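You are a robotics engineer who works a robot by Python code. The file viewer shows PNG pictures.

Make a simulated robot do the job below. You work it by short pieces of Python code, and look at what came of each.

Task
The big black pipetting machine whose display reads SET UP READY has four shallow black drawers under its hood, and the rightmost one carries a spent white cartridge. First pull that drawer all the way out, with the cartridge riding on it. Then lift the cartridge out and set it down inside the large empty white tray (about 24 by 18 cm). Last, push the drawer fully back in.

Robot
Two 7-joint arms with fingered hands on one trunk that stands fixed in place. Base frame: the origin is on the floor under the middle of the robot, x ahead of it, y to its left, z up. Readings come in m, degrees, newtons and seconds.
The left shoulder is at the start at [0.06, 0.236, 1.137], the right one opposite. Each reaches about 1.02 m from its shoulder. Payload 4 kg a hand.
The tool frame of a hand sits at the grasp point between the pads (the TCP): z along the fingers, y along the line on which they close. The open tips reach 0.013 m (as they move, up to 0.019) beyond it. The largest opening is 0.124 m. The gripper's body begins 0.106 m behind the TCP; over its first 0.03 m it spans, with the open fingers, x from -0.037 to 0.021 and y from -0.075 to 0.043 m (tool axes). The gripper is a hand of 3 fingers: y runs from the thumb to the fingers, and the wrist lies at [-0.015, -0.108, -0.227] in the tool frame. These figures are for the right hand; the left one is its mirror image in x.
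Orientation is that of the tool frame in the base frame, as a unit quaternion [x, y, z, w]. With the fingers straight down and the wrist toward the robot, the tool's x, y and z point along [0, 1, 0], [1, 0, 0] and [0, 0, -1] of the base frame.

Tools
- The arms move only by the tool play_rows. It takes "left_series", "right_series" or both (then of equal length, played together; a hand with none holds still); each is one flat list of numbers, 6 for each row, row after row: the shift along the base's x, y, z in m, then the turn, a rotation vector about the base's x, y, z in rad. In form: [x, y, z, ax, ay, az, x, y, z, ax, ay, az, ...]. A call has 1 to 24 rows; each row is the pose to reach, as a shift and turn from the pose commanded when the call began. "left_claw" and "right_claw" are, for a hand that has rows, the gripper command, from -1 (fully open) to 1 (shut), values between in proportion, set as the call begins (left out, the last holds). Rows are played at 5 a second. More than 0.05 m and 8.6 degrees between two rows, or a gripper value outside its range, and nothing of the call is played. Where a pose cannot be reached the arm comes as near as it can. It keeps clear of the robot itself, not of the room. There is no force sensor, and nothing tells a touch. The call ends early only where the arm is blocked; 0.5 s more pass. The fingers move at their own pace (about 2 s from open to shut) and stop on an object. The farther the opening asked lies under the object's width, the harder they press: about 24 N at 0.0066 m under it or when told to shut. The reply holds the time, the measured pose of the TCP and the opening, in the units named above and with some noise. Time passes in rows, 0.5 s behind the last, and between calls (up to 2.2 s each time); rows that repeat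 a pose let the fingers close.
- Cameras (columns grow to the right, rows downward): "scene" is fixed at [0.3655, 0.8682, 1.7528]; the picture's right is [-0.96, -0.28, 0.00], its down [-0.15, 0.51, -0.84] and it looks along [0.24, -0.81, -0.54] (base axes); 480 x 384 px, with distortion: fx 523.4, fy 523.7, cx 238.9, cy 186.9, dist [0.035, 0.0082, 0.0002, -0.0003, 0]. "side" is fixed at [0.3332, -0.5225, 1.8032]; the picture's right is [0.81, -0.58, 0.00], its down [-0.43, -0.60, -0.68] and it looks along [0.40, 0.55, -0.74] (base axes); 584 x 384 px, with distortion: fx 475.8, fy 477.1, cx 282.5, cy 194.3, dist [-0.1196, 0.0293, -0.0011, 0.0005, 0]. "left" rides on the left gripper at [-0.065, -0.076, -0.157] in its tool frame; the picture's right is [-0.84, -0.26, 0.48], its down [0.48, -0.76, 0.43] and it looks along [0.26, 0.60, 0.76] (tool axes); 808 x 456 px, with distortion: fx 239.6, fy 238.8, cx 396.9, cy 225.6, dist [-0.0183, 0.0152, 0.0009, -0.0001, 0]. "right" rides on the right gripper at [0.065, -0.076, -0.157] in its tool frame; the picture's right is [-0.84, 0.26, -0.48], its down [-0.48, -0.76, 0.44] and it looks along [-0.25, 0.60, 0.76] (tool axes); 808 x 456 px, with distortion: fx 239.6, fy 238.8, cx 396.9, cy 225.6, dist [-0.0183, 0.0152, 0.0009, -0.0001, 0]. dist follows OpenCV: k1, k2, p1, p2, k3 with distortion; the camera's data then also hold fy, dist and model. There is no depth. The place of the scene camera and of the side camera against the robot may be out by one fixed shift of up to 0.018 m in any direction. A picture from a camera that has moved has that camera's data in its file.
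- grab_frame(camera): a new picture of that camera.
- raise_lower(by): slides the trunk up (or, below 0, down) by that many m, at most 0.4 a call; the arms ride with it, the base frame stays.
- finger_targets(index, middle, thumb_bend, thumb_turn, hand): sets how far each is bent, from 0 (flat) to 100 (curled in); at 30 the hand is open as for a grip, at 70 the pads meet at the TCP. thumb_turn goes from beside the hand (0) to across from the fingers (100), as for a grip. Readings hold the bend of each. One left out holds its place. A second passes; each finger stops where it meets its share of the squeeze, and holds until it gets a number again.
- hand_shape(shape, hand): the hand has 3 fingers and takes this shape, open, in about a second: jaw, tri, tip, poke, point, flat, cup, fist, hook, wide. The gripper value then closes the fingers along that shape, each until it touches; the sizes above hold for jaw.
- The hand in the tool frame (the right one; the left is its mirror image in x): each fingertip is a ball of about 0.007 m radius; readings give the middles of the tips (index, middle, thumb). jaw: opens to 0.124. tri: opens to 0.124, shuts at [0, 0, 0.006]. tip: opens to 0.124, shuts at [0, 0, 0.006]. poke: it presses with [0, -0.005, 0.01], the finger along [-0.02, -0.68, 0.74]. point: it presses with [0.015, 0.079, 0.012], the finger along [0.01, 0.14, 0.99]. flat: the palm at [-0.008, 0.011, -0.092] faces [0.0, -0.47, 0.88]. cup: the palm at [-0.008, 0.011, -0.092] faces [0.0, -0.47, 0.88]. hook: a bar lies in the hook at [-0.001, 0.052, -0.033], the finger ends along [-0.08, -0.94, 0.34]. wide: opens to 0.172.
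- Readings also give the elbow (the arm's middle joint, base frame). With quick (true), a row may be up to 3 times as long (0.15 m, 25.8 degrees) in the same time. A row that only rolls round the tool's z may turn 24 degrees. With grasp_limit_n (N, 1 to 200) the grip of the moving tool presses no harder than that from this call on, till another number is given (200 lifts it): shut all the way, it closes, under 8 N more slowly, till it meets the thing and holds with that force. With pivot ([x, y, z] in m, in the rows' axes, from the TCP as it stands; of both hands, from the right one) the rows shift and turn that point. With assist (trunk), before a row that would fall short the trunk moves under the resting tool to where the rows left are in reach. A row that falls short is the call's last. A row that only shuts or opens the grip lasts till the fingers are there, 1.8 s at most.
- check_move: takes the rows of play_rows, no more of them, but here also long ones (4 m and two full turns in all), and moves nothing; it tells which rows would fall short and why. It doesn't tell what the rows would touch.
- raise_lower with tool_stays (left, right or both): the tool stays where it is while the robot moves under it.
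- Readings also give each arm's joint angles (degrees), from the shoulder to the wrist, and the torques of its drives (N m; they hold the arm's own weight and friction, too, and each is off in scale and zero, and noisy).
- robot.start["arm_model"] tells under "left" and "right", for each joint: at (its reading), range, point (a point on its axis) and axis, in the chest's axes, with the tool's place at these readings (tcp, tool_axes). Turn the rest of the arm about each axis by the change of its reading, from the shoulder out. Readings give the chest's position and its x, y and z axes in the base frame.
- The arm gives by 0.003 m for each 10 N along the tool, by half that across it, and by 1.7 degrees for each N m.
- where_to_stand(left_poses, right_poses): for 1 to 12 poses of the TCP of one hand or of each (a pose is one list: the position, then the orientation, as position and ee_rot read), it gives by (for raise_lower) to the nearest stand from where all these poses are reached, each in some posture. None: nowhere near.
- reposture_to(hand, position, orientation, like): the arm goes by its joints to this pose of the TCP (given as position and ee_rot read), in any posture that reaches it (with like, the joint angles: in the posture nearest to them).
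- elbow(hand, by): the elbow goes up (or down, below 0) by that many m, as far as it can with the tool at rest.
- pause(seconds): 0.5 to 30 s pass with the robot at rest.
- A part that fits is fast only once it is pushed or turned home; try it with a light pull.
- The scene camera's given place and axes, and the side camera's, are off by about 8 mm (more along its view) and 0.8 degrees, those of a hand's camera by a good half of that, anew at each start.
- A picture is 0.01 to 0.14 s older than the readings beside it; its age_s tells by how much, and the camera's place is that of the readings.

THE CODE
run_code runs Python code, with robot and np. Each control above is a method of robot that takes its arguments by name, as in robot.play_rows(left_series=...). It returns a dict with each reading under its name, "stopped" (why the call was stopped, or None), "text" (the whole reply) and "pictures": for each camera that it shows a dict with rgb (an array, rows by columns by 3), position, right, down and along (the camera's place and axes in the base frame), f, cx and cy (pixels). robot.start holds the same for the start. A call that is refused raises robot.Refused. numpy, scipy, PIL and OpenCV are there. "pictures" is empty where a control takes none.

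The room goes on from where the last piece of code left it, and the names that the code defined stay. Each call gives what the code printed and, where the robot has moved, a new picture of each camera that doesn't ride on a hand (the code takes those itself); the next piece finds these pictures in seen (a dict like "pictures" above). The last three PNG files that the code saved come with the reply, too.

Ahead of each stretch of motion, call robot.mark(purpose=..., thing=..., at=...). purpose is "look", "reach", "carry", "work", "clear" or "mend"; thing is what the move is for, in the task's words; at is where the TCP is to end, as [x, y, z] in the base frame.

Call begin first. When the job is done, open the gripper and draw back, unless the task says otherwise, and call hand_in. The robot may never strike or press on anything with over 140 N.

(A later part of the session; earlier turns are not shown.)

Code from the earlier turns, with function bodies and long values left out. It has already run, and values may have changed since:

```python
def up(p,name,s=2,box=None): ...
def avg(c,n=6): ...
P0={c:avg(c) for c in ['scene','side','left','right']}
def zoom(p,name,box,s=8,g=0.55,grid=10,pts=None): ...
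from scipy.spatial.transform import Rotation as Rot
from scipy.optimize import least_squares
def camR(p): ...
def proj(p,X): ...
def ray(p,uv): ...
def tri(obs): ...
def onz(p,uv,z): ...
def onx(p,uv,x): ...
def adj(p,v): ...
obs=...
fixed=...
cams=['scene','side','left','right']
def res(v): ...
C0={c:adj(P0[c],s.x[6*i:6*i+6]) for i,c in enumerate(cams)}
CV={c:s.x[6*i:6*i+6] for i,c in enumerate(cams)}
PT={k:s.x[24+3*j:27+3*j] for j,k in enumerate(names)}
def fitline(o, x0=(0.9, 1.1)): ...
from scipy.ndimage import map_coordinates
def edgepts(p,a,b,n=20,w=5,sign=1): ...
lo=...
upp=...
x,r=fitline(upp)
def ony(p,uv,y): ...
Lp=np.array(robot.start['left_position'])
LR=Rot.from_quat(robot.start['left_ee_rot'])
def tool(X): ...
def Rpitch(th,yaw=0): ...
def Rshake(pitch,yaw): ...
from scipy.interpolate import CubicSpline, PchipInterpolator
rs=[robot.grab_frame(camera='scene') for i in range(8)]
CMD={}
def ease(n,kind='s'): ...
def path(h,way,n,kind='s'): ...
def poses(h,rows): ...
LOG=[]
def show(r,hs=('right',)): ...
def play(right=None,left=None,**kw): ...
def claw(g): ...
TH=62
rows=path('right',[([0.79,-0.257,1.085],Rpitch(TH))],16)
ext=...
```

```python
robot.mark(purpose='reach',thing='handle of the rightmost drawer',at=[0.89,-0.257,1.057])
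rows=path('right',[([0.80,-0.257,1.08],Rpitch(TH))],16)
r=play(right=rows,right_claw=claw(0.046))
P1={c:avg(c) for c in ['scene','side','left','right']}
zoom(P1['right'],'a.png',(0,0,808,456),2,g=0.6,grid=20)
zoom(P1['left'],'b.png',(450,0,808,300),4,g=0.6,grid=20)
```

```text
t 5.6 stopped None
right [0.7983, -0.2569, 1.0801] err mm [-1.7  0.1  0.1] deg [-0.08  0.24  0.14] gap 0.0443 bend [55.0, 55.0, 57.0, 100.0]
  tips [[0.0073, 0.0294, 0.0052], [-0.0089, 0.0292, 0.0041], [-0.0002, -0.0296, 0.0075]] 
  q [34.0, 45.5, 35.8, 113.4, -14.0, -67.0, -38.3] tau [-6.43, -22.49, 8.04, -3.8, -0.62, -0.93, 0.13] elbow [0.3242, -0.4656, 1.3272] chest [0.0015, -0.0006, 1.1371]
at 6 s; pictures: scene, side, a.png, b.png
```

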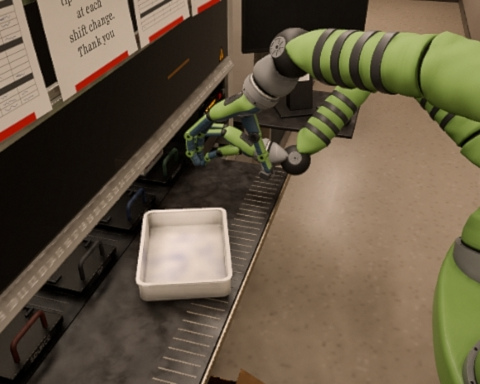

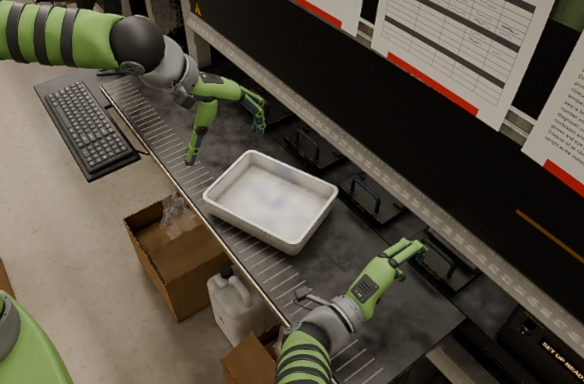

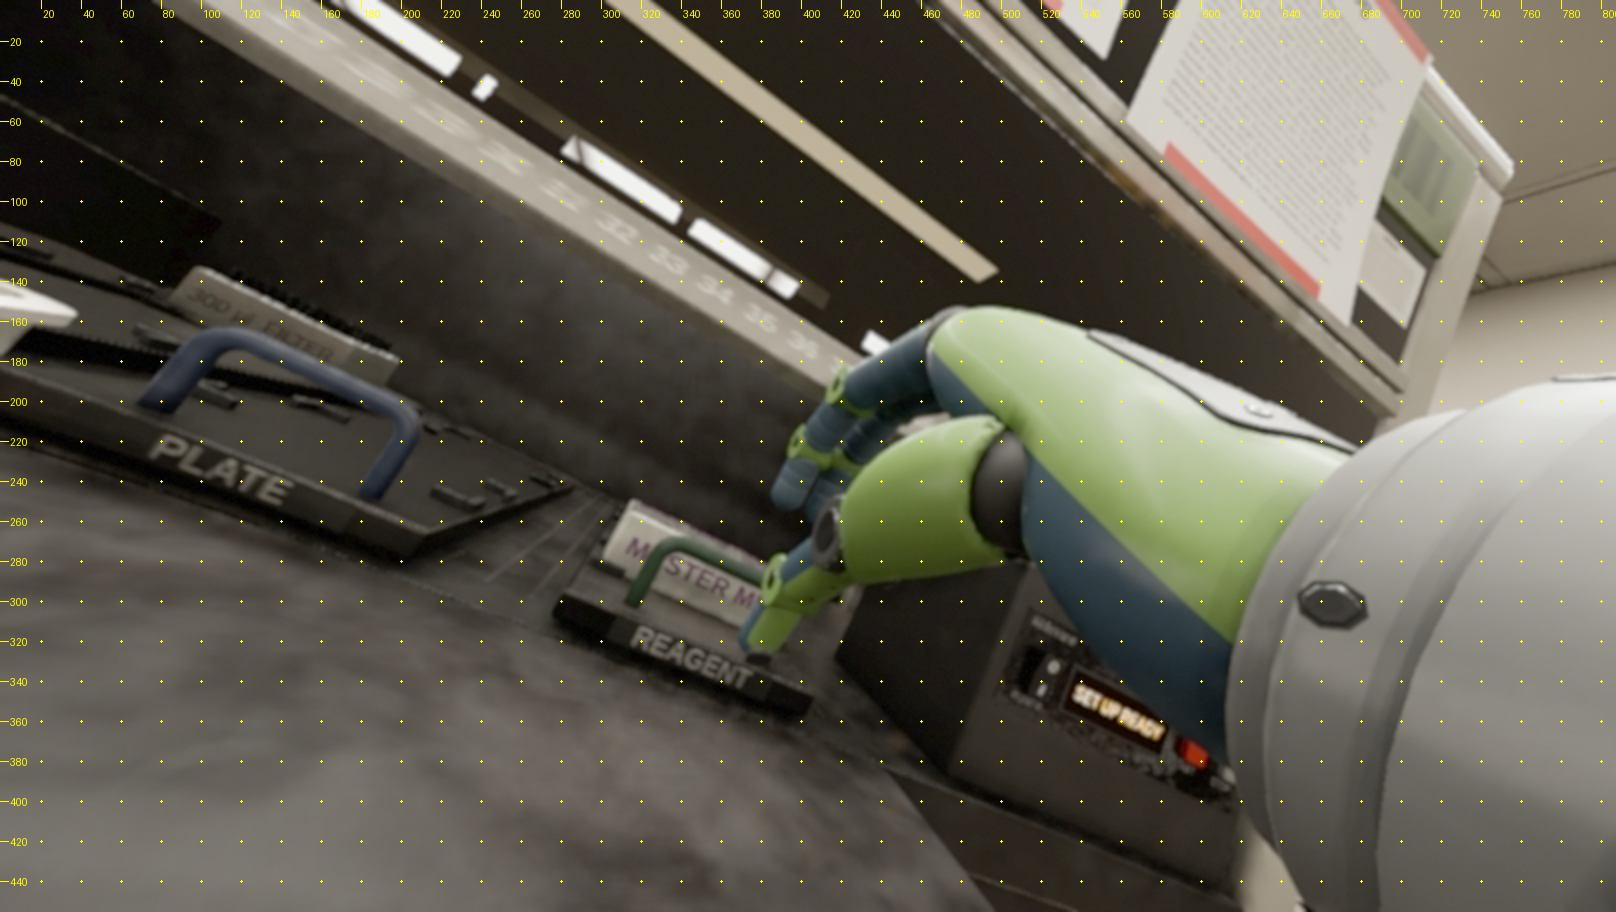

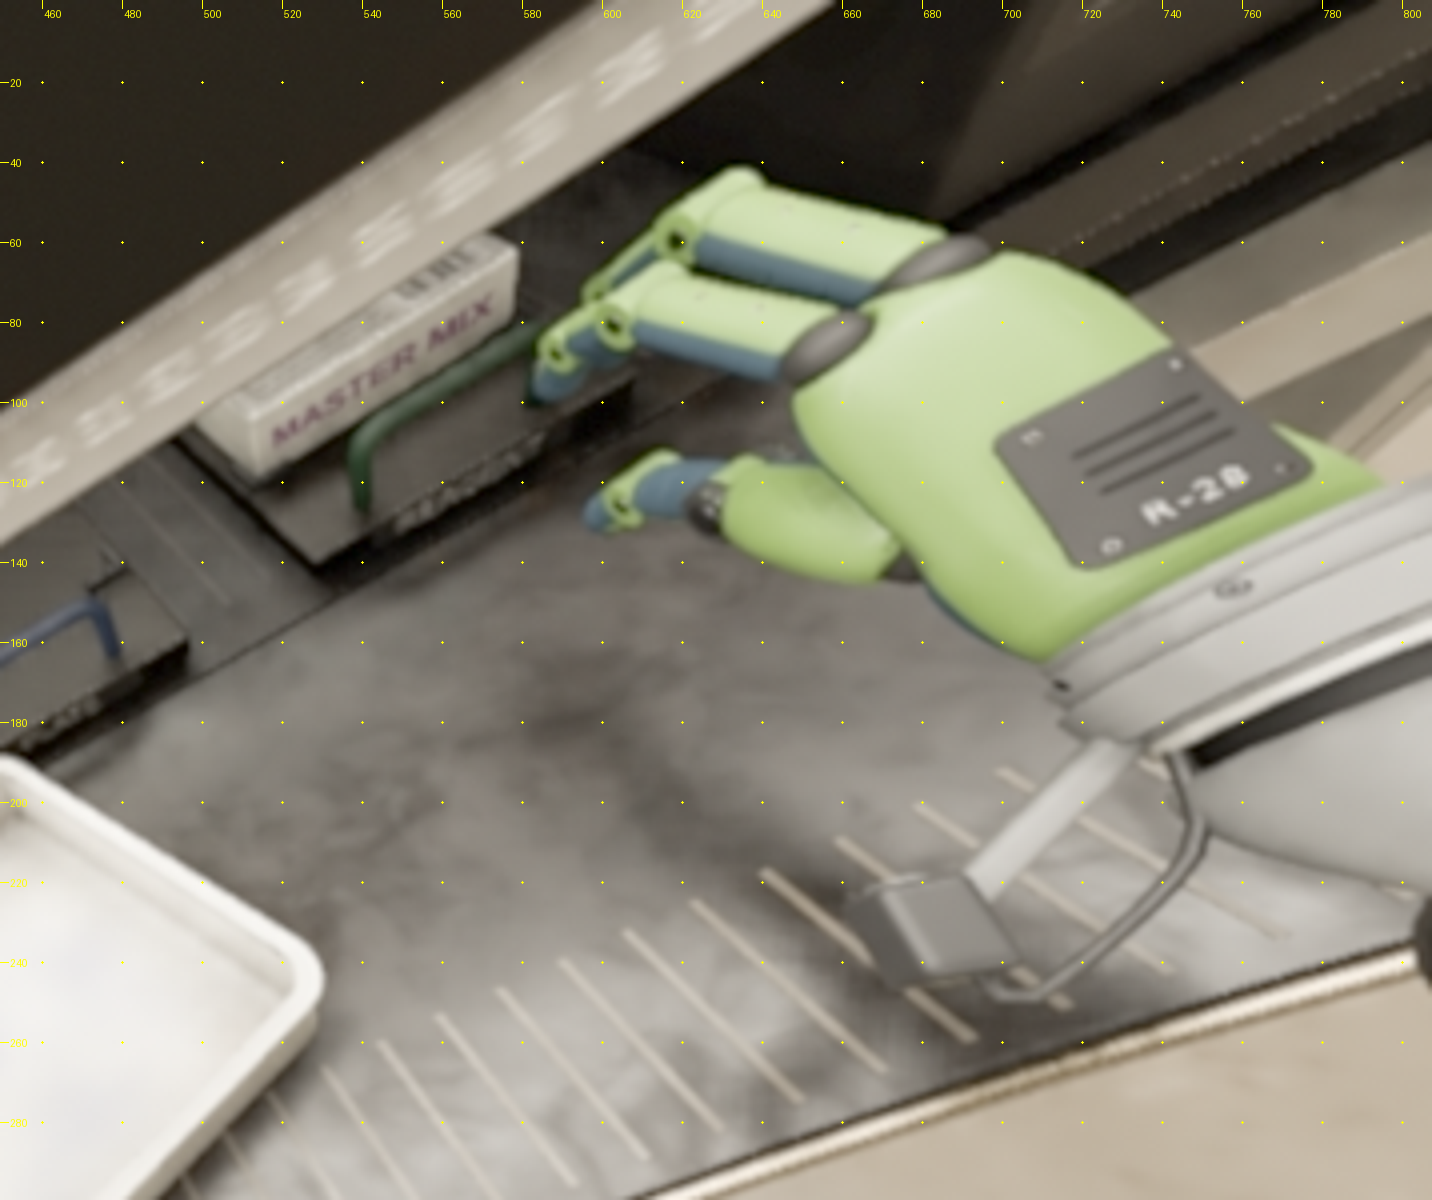

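```python
zoom(P1['right'],'a.png',(265,220,425,365),8,g=0.5)
zoom(P1['right'],'b.png',(50,140,300,290),6,g=0.5)
zoom(P1['side'],'c.png',(340,210,480,330),9,g=0.6)
```

```text
at 6 s; pictures: a.png, b.png, c.png
```

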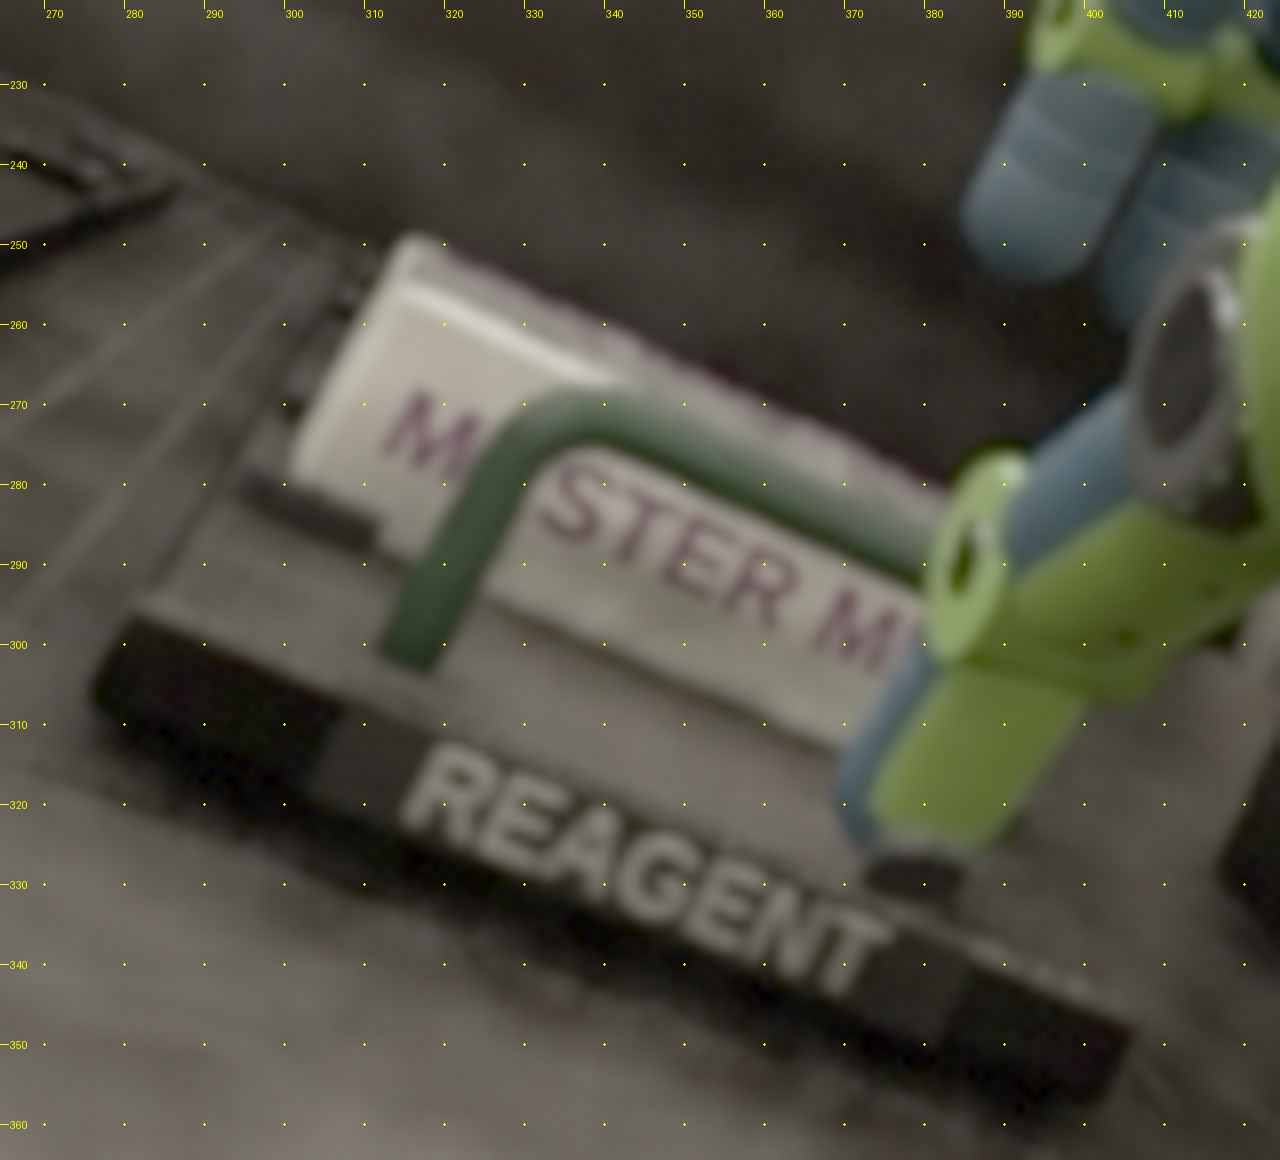

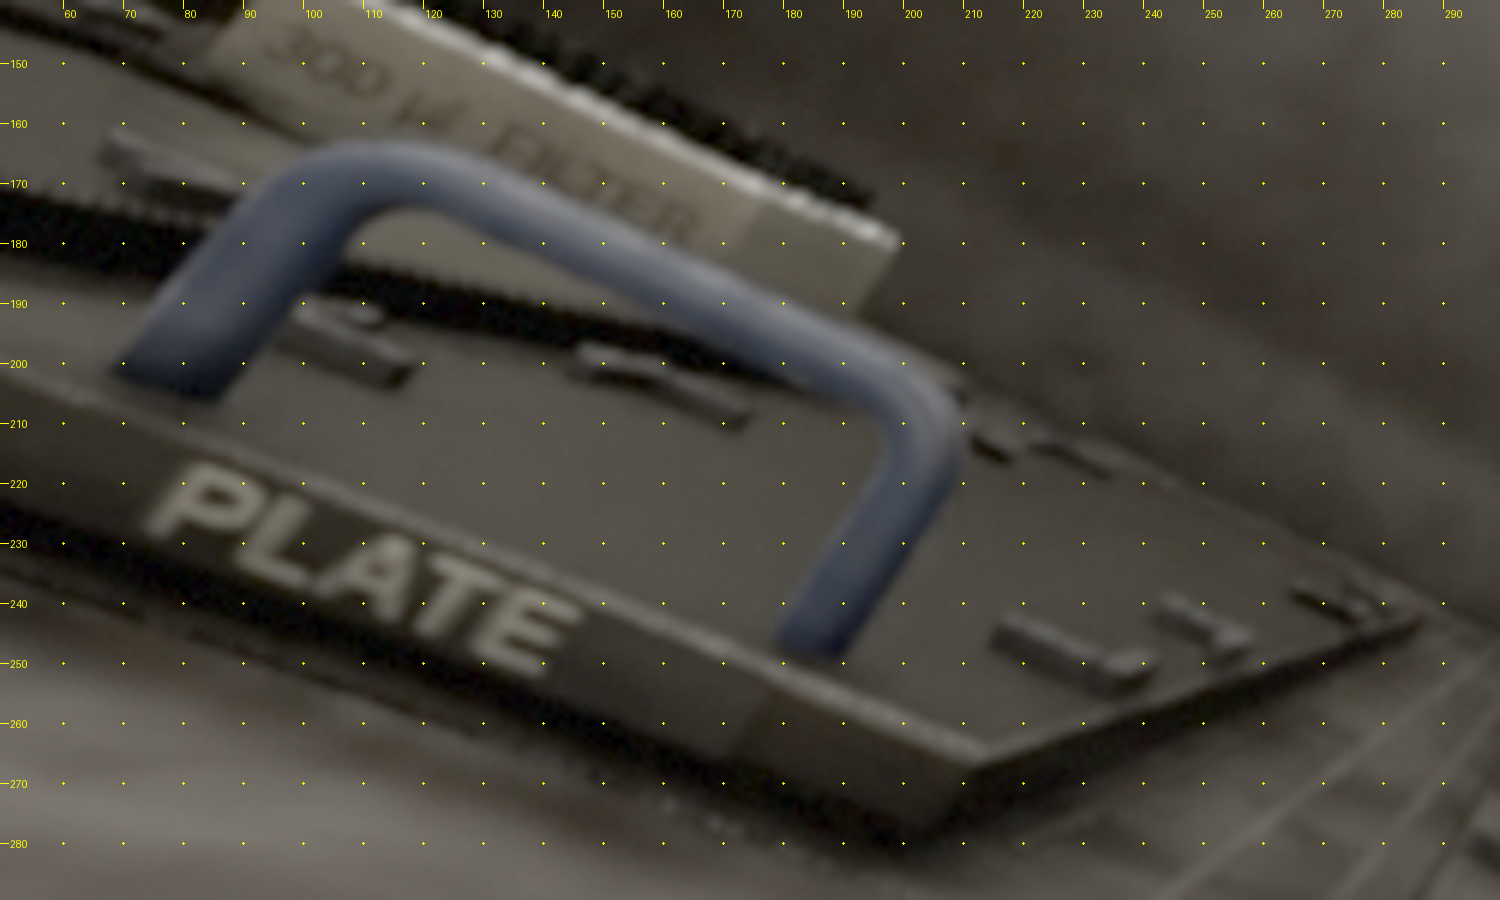

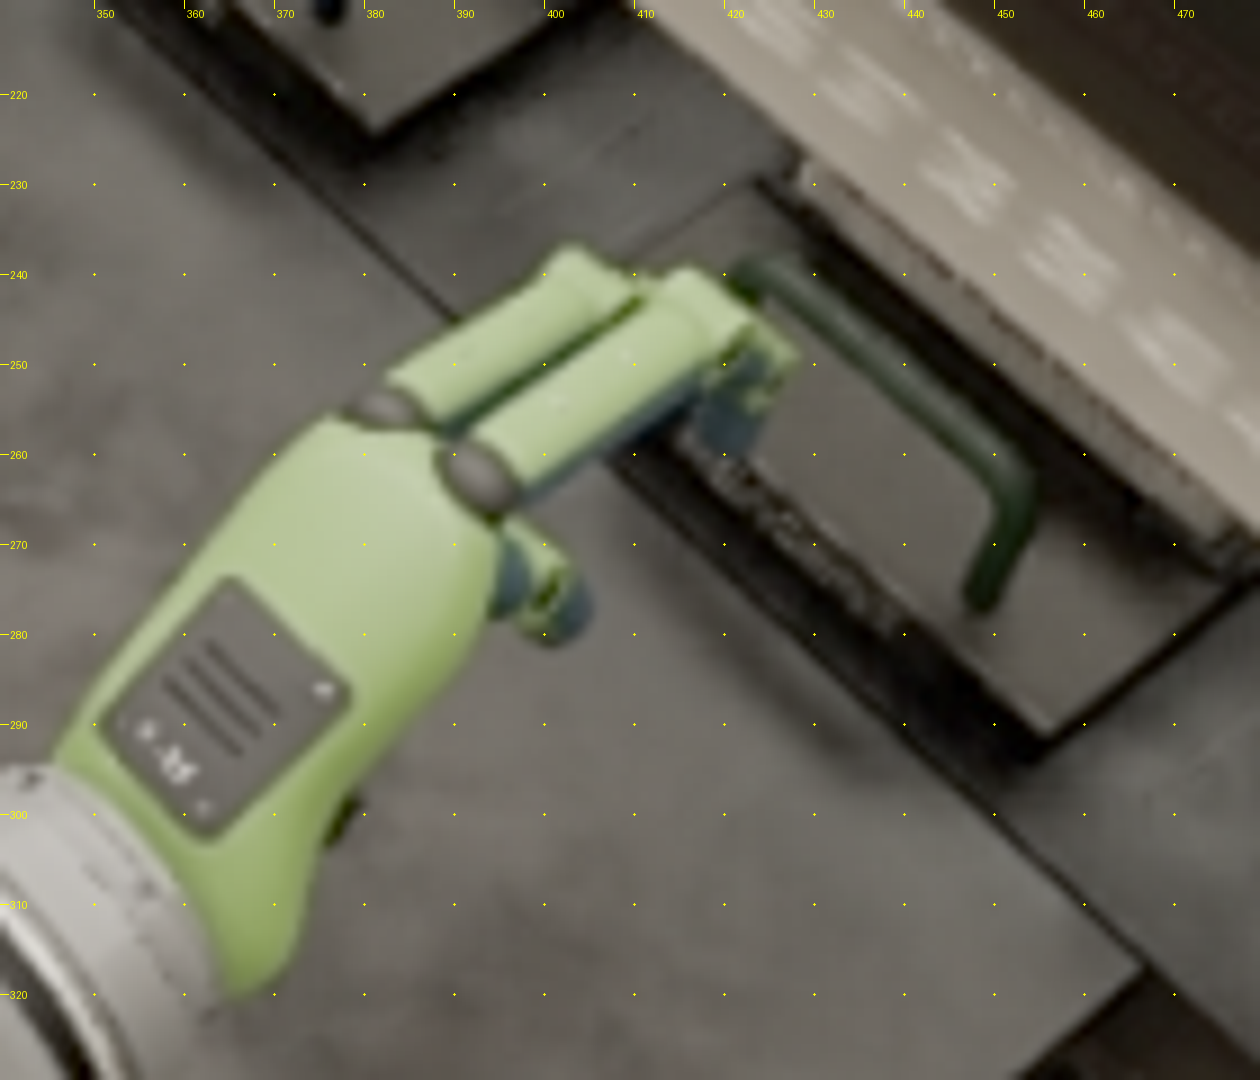

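```python
def adjc(p,v):
    R0=camR(p)
    return adj(p,np.r_[R0.T@v[:3],R0.T@v[3:6]])
VIEWS={'scene':('scene',P0['scene']),'side':('side',P0['side']),'left':('left',P0['left']),'right':('right',P0['right']),'r1':('right',P1['right'])}
obs['gfL']['r1']=(315.3,301.3);obs['dFL']['r1']=(281.5,295.5);obs['dFR']['r1']=(406.5,347)
obs['bfL']['r1']=(77,203);obs['bfR']['r1']=(184.3,247.3);obs['bFR']['r1']=(212.5,265.5)
obs['cTL']['r1']=(314,255);obs['shRR']['r1']=(442.5,384)
for k in ('gtL','gtR'): obs.pop(k,None)
def tips(r,h):
    return np.array(r[h+'_position'])+Rot.from_quat(r[h+'_ee_rot']).apply(np.array(r[h+'_fingertips']))
T=tips(LOG[-1],'right')
fixed['ri']=(T[0],dict(r1=(393.5,245.5),left=(588,95)))
fixed['rm']=(T[1],dict(side=(420,257)))
fixed['rt']=(T[2],dict(side=(402,277.5),left=(600,127.5)))
T0=tips(robot.start,'right');fixed['ri0']=(T0[0],dict(right=(403,214)));fixed['rm0']=(T0[1],dict(right=(418.5,222)))
T0=tips(robot.start,'left');fixed['li0']=(T0[0],dict(left=(393,217.5)));fixed['lm0']=(T0[1],dict(left=(376.5,226)))
def BA():
    global CV,C0,PT
    names=list(obs)
    def mk(v): return {n:adjc(p,v[6*cams.index(c):6*cams.index(c)+6]) for n,(c,p) in VIEWS.items()}
    def res(v):
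        C=mk(v);r=[]
        for i,c in enumerate(cams):
            sp,sr=(0.009,np.radians(.6)) if i<2 else (0.003,np.radians(.35))
            r+=list(v[6*i:6*i+3]/sp)+list(v[6*i+3:6*i+6]/sr)
        for j,k in enumerate(names):
            X=v[24+3*j:27+3*j]
            for c,uv in obs[k].items(): r+=list((proj(C[c],X)[0]-uv)/0.7)
        for k,(X,o) in fixed.items():
            for c,uv in o.items(): r+=list((proj(C[c],X)[0]-uv)/1.0)
        return np.array(r)
    v0=np.r_[np.zeros(24),np.concatenate([tri([(VIEWS[c][1],uv) for c,uv in obs[k].items()]) for k in names])]
    s=least_squares(res,v0,loss='soft_l1')
    C0=mk(s.x);CV={c:s.x[6*i:6*i+6] for i,c in enumerate(cams)}
    for c in cams: print(c,CV[c][:3].round(4),np.degrees(CV[c][3:]).round(2))
    PT={k:s.x[24+3*j:27+3*j] for j,k in enumerate(names)}
    for k in names: print(k,PT[k].round(4),{c:(proj(C0[c],PT[k])[0]-uv).round(1).tolist() for c,uv in obs[k].items()})
    for k,(X,o) in fixed.items(): print(k,{c:(proj(C0[c],X)[0]-uv).round(1).tolist() for c,uv in o.items()})
BA()
print('bar',fitline(dict(r1=[(350,277),(375,287.5)],left=[(550,101),(572,89)],side=[(432,245),(446,257)],right=[(316,122.5),(333,132.5)])))
lo['r1']=edgepts(P1['right'],(130,36),(395,189),sign=-1,w=7)
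x,r=fitline(lo);print('hood',x,np.abs(r).max(),r[-20:])
zoom(P1['right'],'a.png',(200,60,460,230),5,g=0.6,pts=lo['r1'])
```

```text
scene [0.003  0.0079 0.001 ] [-0.13  0.24 -0.07]
side [-0.004  -0.0053 -0.0055] [-0.19 -0.23  0.36]
left [-0.0027 -0.0024 -0.0039] [ 0.14 -0.   -0.04]
right [ 0.0009 -0.0027 -0.005 ] [-0.42 -0.3   0.34]
gfL [ 0.8858 -0.2206  1.0202] {'side': [-0.1, -0.7], 'left': [0.3, -0.6], 'right': [0.2, 0.0], 'scene': [0.3, 0.3], 'r1': [-0.2, 0.1]}
gfR [ 0.8857 -0.3007  1.0197] {'side': [0.0, -1.0], 'left': [0.2, -0.1], 'right': [0.1, 0.4], 'scene': [0.0, 0.7]}
dFL [ 0.8719 -0.1883  1.0167] {'side': [0.1, 0.2], 'left': [-0.2, 0.4], 'right': [-0.1, -1.1], 'scene': [0.2, 0.4], 'r1': [0.3, 0.1]}
dFR [ 0.8724 -0.3328  1.0173] {'side': [-0.0, 0.1], 'left': [0.2, 0.4], 'right': [0.6, -0.1], 'r1': [-0.1, -0.2]}
bfL [ 0.8859 -0.0114  1.0194] {'side': [0.1, -0.1], 'left': [0.5, -0.2], 'right': [0.2, -1.2], 'scene': [0.1, 0.0], 'r1': [-0.1, 0.1]}
bfR [ 0.8855 -0.0915  1.0191] {'side': [-0.3, 0.2], 'left': [0.2, 0.1], 'right': [-0.0, 0.3], 'scene': [-0.5, 0.2], 'r1': [0.1, -0.2]}
bFR [ 0.8712 -0.1229  1.0175] {'side': [-0.0, -0.1], 'left': [0.1, -0.7], 'right': [0.3, -0.0], 'scene': [0.1, -0.6], 'r1': [-0.4, 0.1]}
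kFR [0.8723 0.0863 1.0152] {'side': [-0.4, 0.3], 'left': [-0.5, 0.1], 'right': [0.1, 0.3], 'scene': [-0.3, -0.6]}
shRR [ 0.8533 -0.3807  1.002 ] {'side': [-0.3, 1.3], 'right': [-0.1, 1.1], 'left': [-0.7, -0.4], 'r1': [0.1, -0.3]}
shFR [ 0.5802 -0.3753  1.0032] {'scene': [0.1, 0.0], 'right': [0.0, -0.1]}
cTL [ 0.9362 -0.1974  1.0585] {'left': [-0.4, 1.6], 'right': [0.4, 0.3], 'r1': [0.4, -0.3]}
cTR [ 0.9318 -0.3199  1.0635] {'left': [-0.1, -0.2], 'right': [-0.2, 0.3]}
or1 [ 0.9147 -0.3481  1.2414] {'right': [-0.1, 0.3], 'scene': [-0.1, -0.3], 'side': [-0.1, -0.1]}
or2 [ 0.9124 -0.5013  1.2437] {'right': [-0.2, 0.2], 'scene': [-0.1, -0.5]}
trBR [ 0.8374 -0.0127  1.049 ] {'side': [1.0, 0.5], 'left': [-0.5, 0.1], 'right': [0.1, -0.6], 'scene': [1.2, 0.3]}
trFR [ 0.6764 -0.0715  1.0502] {'side': [0.7, 0.4], 'left': [0.1, -0.1], 'right': [-1.4, 0.3], 'scene': [-1.0, -0.3]}
trBL [0.7541 0.2052 1.0501] {'side': [0.4, -0.4], 'scene': [0.4, 0.2]}
trFL [0.5934 0.1437 1.0503] {'side': [-0.4, 0.3], 'scene': [-0.4, -0.2]}
thumb {'scene': [0.4, 0.4], 'side': [-0.5, -1.5]}
ri {'r1': [-1.3, 2.6], 'left': [0.3, -0.0]}
rm {'side': [0.3, 0.2]}
rt {'side': [-0.1, -0.4], 'left': [1.4, 0.8]}
ri0 {'right': [1.5, -1.1]}
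rm0 {'right': [0.4, -1.0]}
li0 {'left': [-0.9, 0.1]}
lm0 {'left': [0.3, -0.3]}
bar (array([0.8873, 1.0586]), array([-0.0004,  0.0009,  0.0029,  0.0006, -0.0001,  0.0003, -0.0027,
       -0.0015]))
hood [0.8405 1.1589] 0.0053 [-0.0053 -0.0052 -0.0051 -0.0052 -0.005  -0.0049 -0.0049 -0.0047 -0.005
 -0.0047  0.0019  0.0022  0.0026  0.0029  0.0033  0.0037  0.0041  0.0045
  0.0045  0.0046]
at 6 s; pictures: a.png
```

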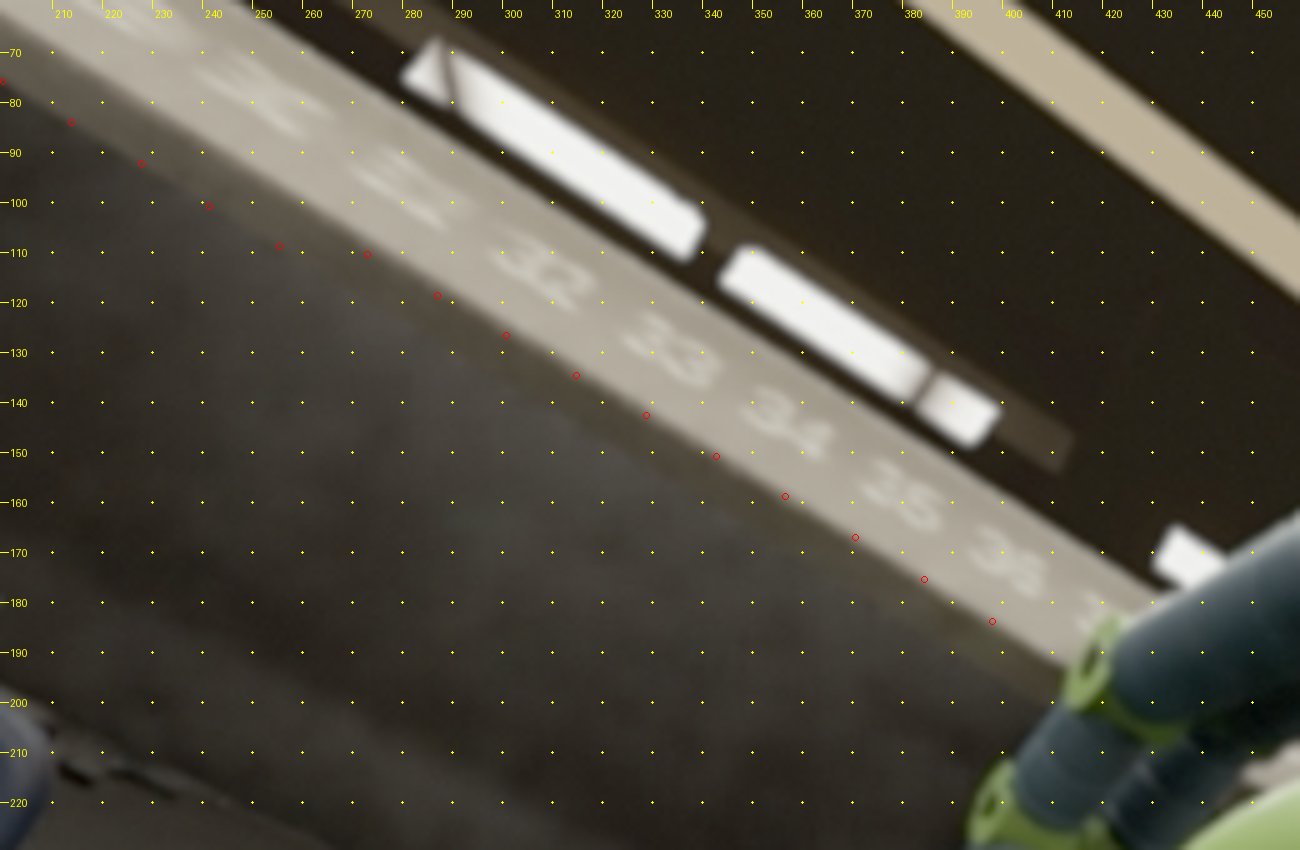

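```python
lo['r1']=lo['r1'][-10:]
x,r=fitline(lo);print('hood',x,np.abs(r).max())
Rp=np.array(LOG[-1]['right_position']);RR=Rot.from_quat(LOG[-1]['right_ee_rot'])
for n,a,b in [('iPIP',(403,237.5),(617,65.5)),('mPIP',(416,240),(635,42)),('iMCP',(382,255),(656,86)),('mMCP',(392,262.5),(684,66)),('plate',(375.5,286),(743,90.5)),('mDIP',(427.5,249),(600,68))]:
    X=tri([(C0['side'],a),(C0['left'],b)]);print(n,X.round(4),(X-Rp).round(4),RR.inv().apply(X-Rp).round(4))
print('top of hand in r1',[ (ony(C0['r1'],uv,y)-Rp).round(4) for uv,y in [((480,152.5),-0.243),((495,152.5),-0.245),((422,181.5),-0.247),((378,332),-0.257),((410,307),-0.257)]])
```

```text
hood [0.8374 1.1621] 0.0024
iPIP [ 0.7768 -0.2431  1.168 ] [-0.0215  0.0138  0.0879] [ 0.0137  0.0673 -0.0606]
mPIP [ 0.7842 -0.2639  1.1772] [-0.0141 -0.007   0.0971] [-0.0071  0.0788 -0.0584]
iMCP [ 0.7278 -0.2447  1.1614] [-0.0705  0.0122  0.0813] [ 0.0122  0.0383 -0.1005]
mMCP [ 0.7287 -0.2671  1.1655] [-0.0696 -0.0102  0.0854] [-0.0101  0.0423 -0.1017]
plate [ 0.6843 -0.2778  1.1493] [-0.114  -0.0209  0.0692] [-0.0207  0.007  -0.1332]
mDIP [ 0.8257 -0.2688  1.1266] [ 0.0274 -0.0119  0.0465] [-0.012   0.0539  0.0021]
top of hand in r1 [array([-0.0715,  0.0139,  0.0854]), array([-0.0829,  0.0119,  0.0825]), array([0.0219, 0.0099, 0.0909]), array([-0.0184, -0.0001, -0.0348]), array([-0.0464, -0.0001, -0.0071])]
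at 6 s; pictures: none, as the robot has not moved
```

```python
robot.mark(purpose='reach',thing='handle of the rightmost drawer',at=[0.887,-0.261,1.058])
rows=path('right',[([0.8885,-0.2607,1.058],Rpitch(TH))],8)
r=play(right=rows,right_claw=claw(0.031))
P2={c:avg(c,4) for c in ['side','left','right']}
zoom(P2['right'],'a.png',(280,150,520,370),5,g=0.6,grid=20)
zoom(P2['left'],'b.png',(480,20,700,180),6,g=0.6,grid=20)
```

```text
t 7.6 stopped None
right [0.8858, -0.2589, 1.0598] err mm [-2.7  1.8  1.8] deg [-0.08  0.24  0.14] gap 0.032 bend [60.0, 60.0, 60.0, 100.0]
  tips [[0.0082, 0.0217, 0.005], [-0.0094, 0.0236, 0.0045], [-0.0003, -0.0227, 0.0087]] 
  q [29.5, 54.8, 34.3, 95.0, -16.3, -57.9, -37.8] tau [-7.87, -24.45, 7.91, -4.45, -0.78, -0.86, 0.11] elbow [0.3702, -0.4459, 1.2755] chest [0.0022, -0.0004, 1.136]
at 8 s; pictures: scene, side, a.png, b.png
```

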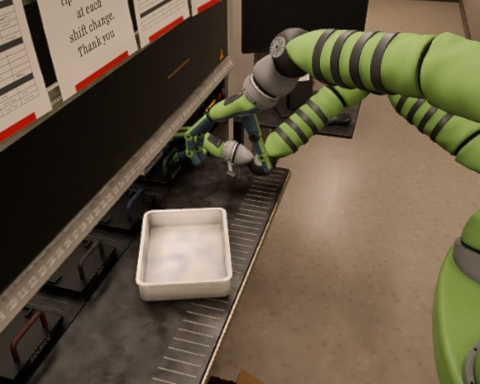

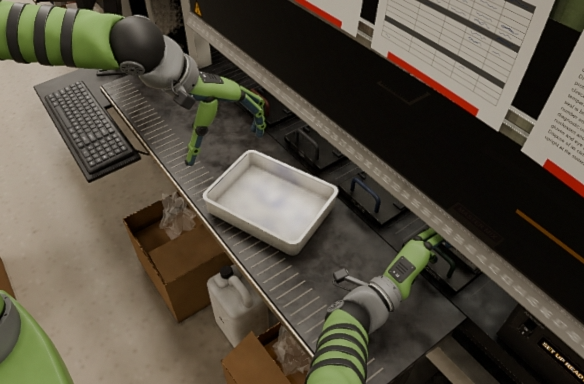

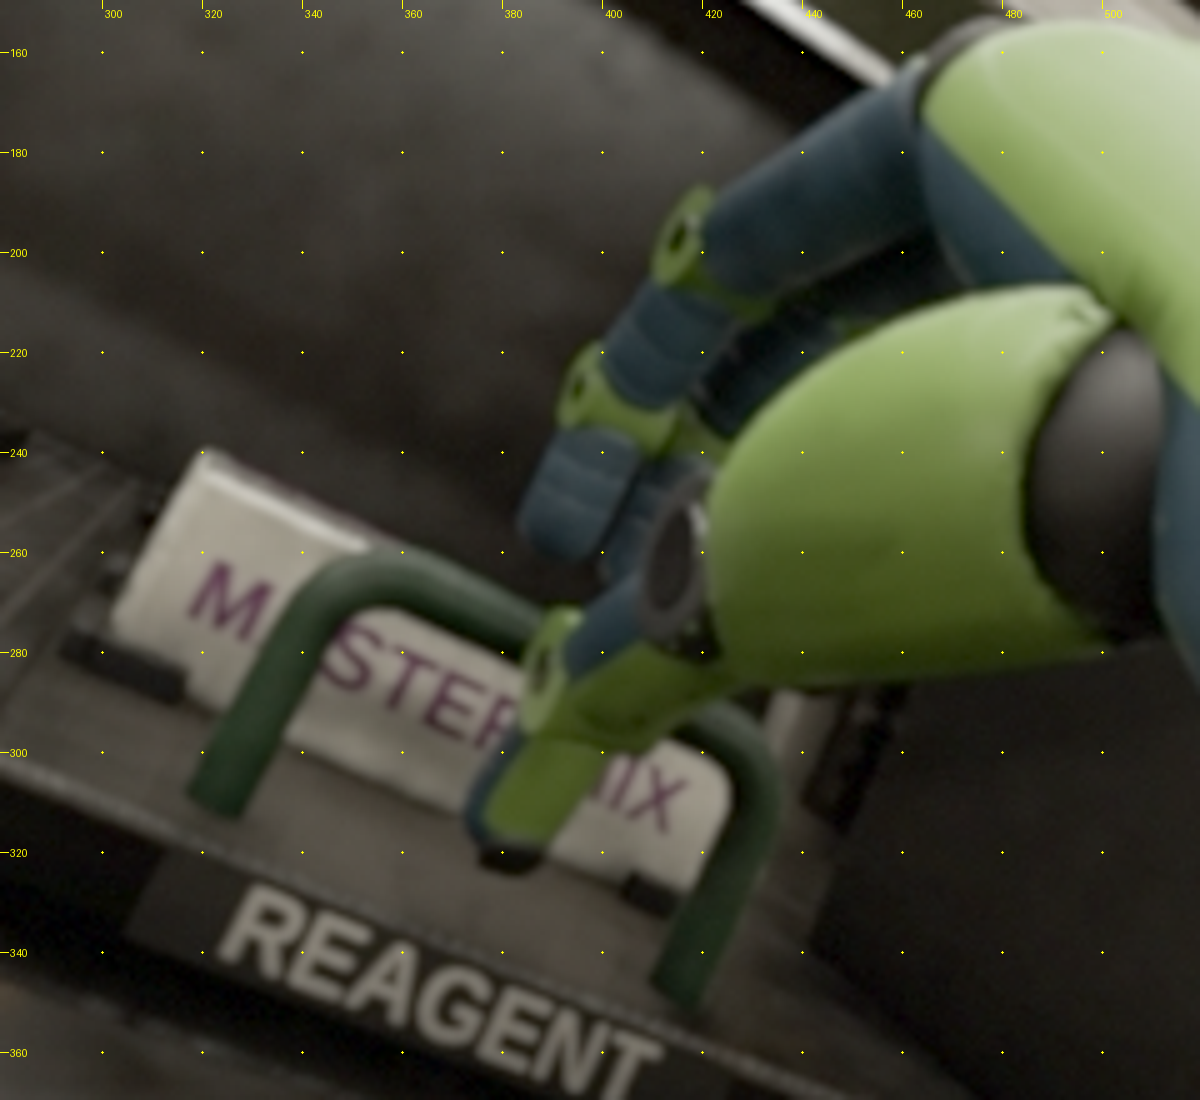

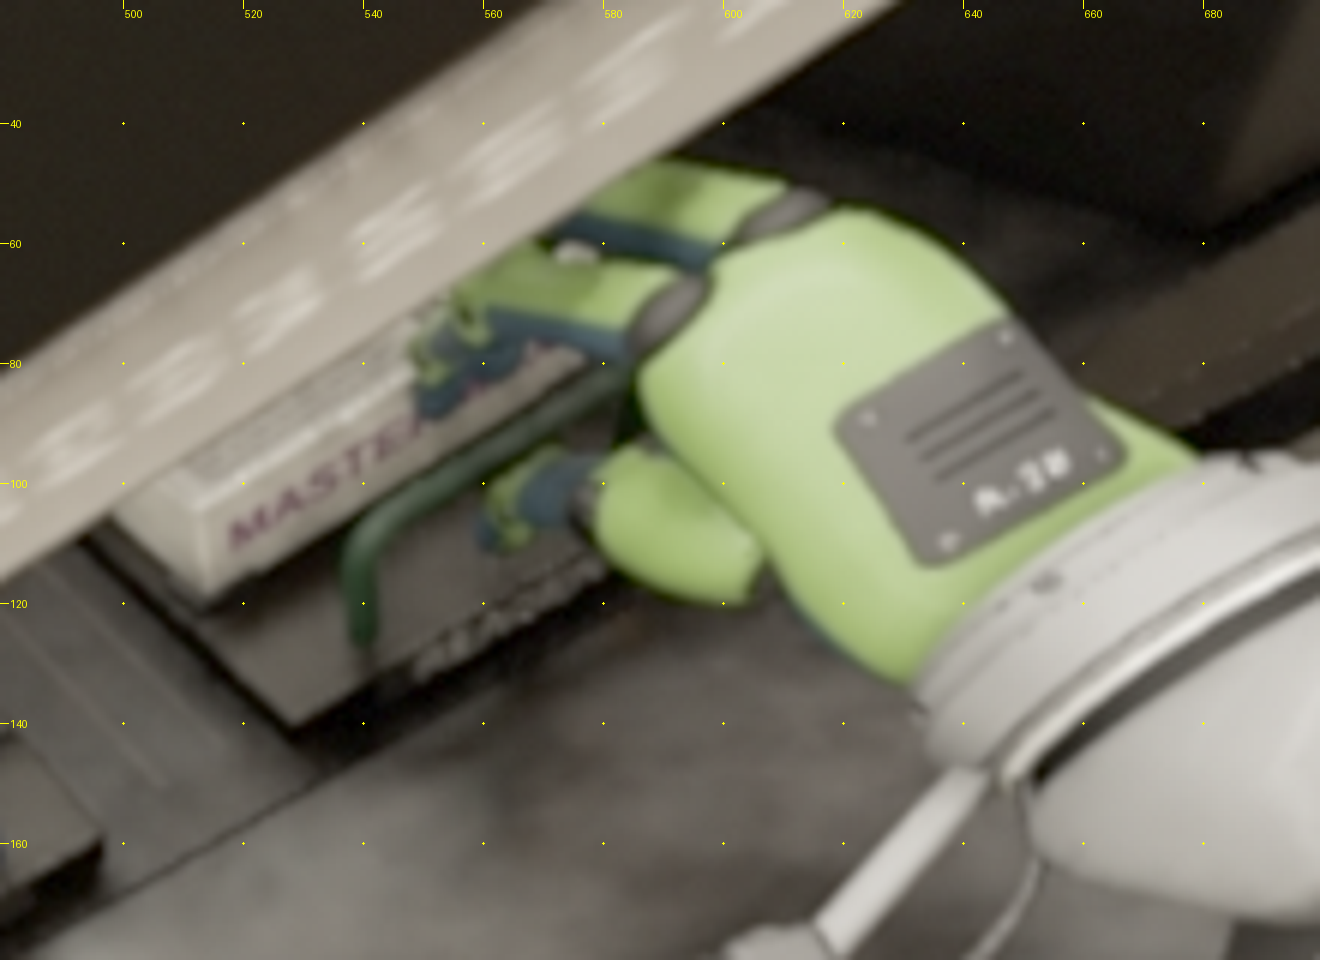

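```python
print([robot.grab_frame(camera='right')['pictures']['right']['position'] for i in range(4)])
robot.mark(purpose='reach',thing='handle of the rightmost drawer',at=[0.887,-0.261,1.058])
r=play(right=np.zeros((1,6)),right_claw=1.0)
P3={c:avg(c,4) for c in ['side','left','right']}
zoom(P3['right'],'a.png',(280,150,520,370),5,g=0.6,grid=20)
zoom(P3['left'],'b.png',(480,20,700,180),6,g=0.6,grid=20)
```

```text
[array([ 0.7121, -0.1945,  1.0669]), array([ 0.7121, -0.1945,  1.0669]), array([ 0.7121, -0.1945,  1.0669]), array([ 0.7121, -0.1945,  1.0669])]
t 9.4 stopped None
right [0.8859, -0.2584, 1.0597] err mm [-2.6  2.3  1.7] deg [-0.07  0.31 -0.04] gap 0.0082 bend [70.0, 69.0, 65.0, 100.0]
  tips [[0.0067, 0.0075, 0.0049], [-0.0094, 0.0081, 0.0049], [-0.0005, -0.013, 0.0078]] 
  q [29.5, 54.9, 34.3, 95.0, -16.3, -58.0, -37.8] tau [-7.44, -25.3, 8.05, -4.52, -0.54, -1.12, 0.02] elbow [0.3702, -0.4459, 1.2755] chest [0.0021, -0.0003, 1.136]
at 9 s; pictures: scene, side, a.png, b.png
```

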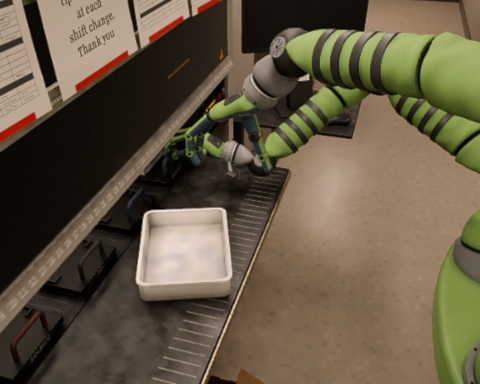

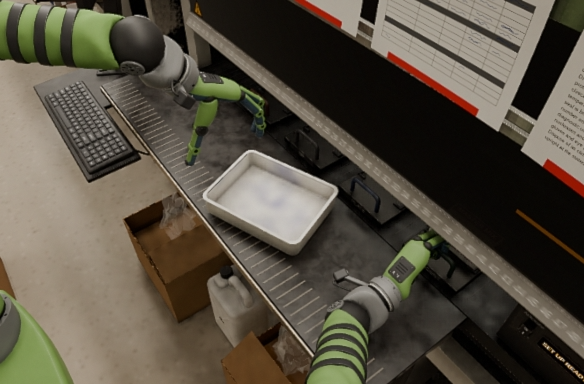

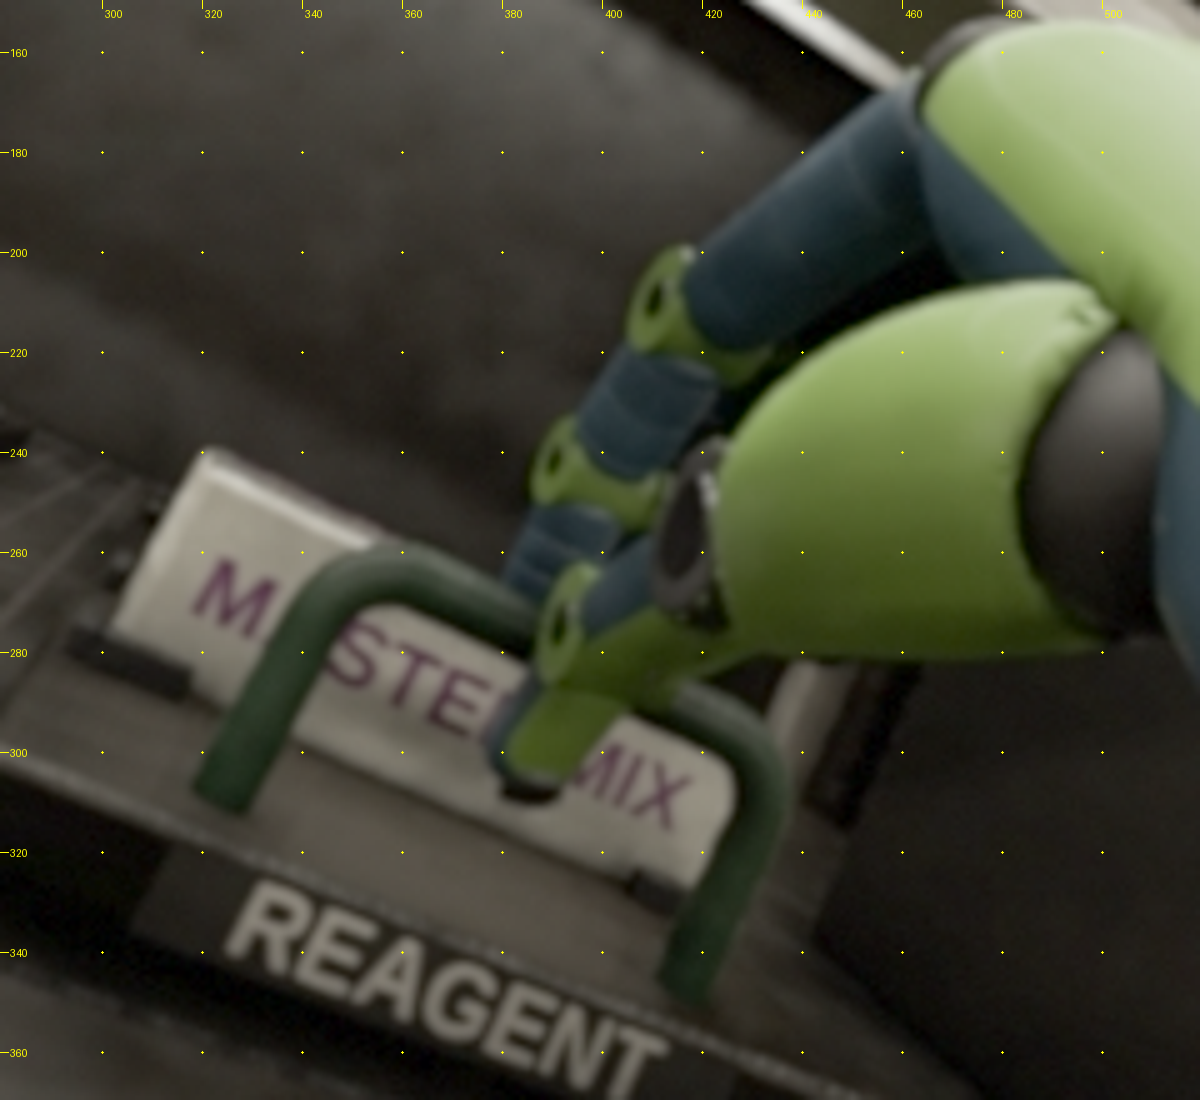

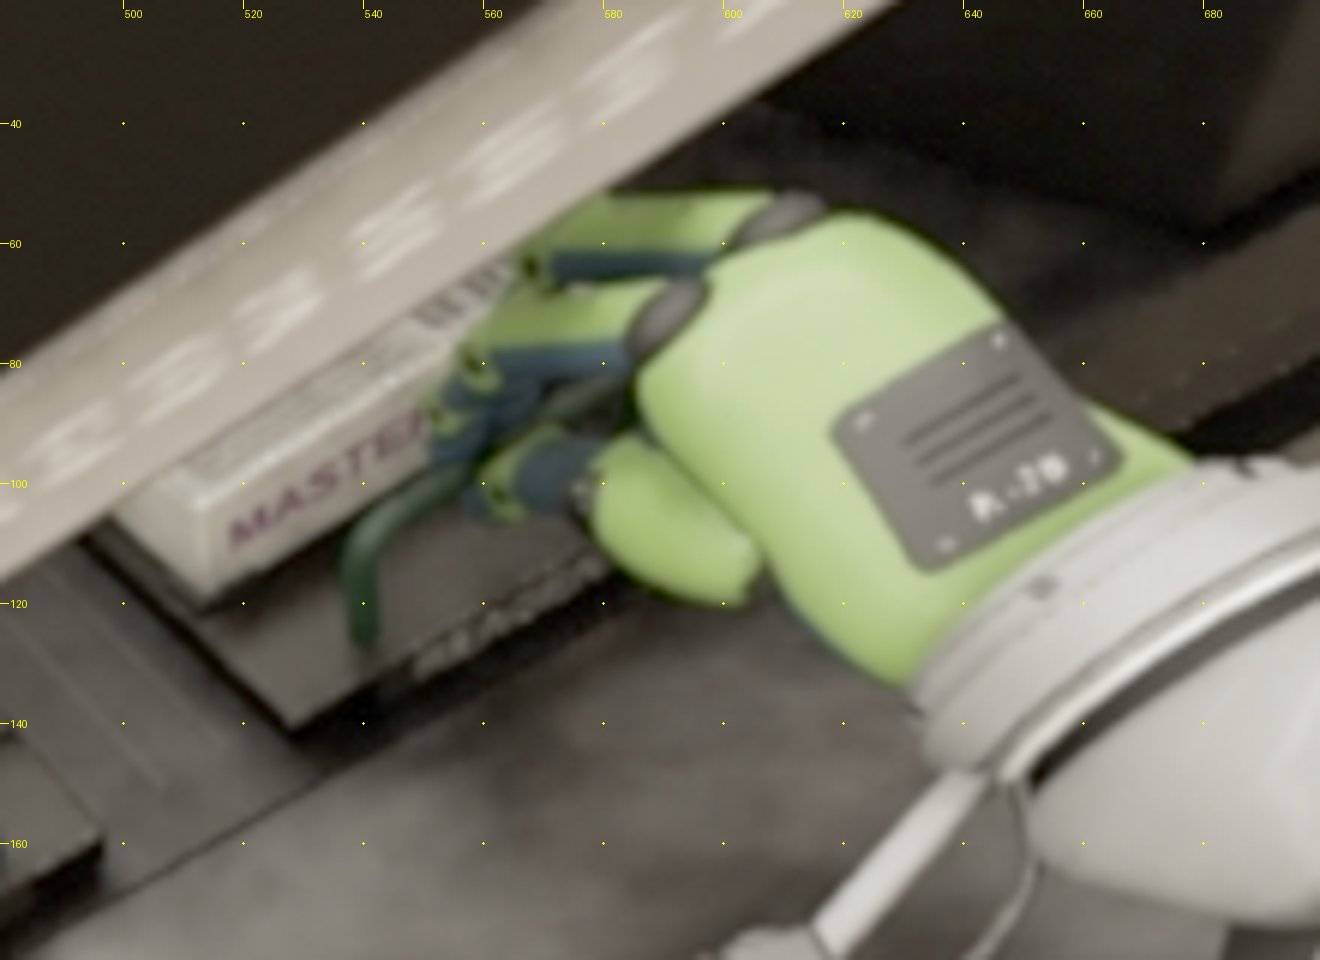

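```python
print('rear corner of the next drawer',onz(C0['r1'],(286.5,241.5),1.0175))
robot.mark(purpose='work',thing='rightmost drawer',at=[0.746,-0.259,1.06])
rows=path('right',[(CMD['right'][0]+[-0.14,0,0],Rpitch(TH))],12,'t')
r=play(right=rows)
P4={c:avg(c,4) for c in ['scene','side','left','right']}
zoom(P4['right'],'a.png',(280,150,520,370),5,g=0.6,grid=20)
zoom(P4['left'],'b.png',(440,20,760,260),4,g=0.5,grid=20)
zoom(P4['side'],'c.png',(320,190,520,350),6,g=0.5,grid=20)
```

```text
rear corner of the next drawer [ 1.3539029  -0.12068065  1.0175    ]
t 12.4 stopped None
right [0.7456, -0.2596, 1.0588] err mm [-2.9  1.1  0.8] deg [0.03 0.13 0.11] gap 0.006 bend [69.0, 69.0, 65.0, 100.0]
  tips [[0.0092, 0.0067, 0.0059], [-0.0094, 0.0081, 0.0049], [-0.0005, -0.013, 0.0078]] 
  q [37.1, 44.2, 35.1, 122.6, -16.4, -74.3, -38.0] tau [-5.36, -22.25, 7.13, -3.15, -0.57, -1.3, -0.07] elbow [0.3136, -0.4793, 1.3299] chest [0.0011, -0.0006, 1.1375]
at 12 s; pictures: scene, side, a.png, b.png, c.png
```

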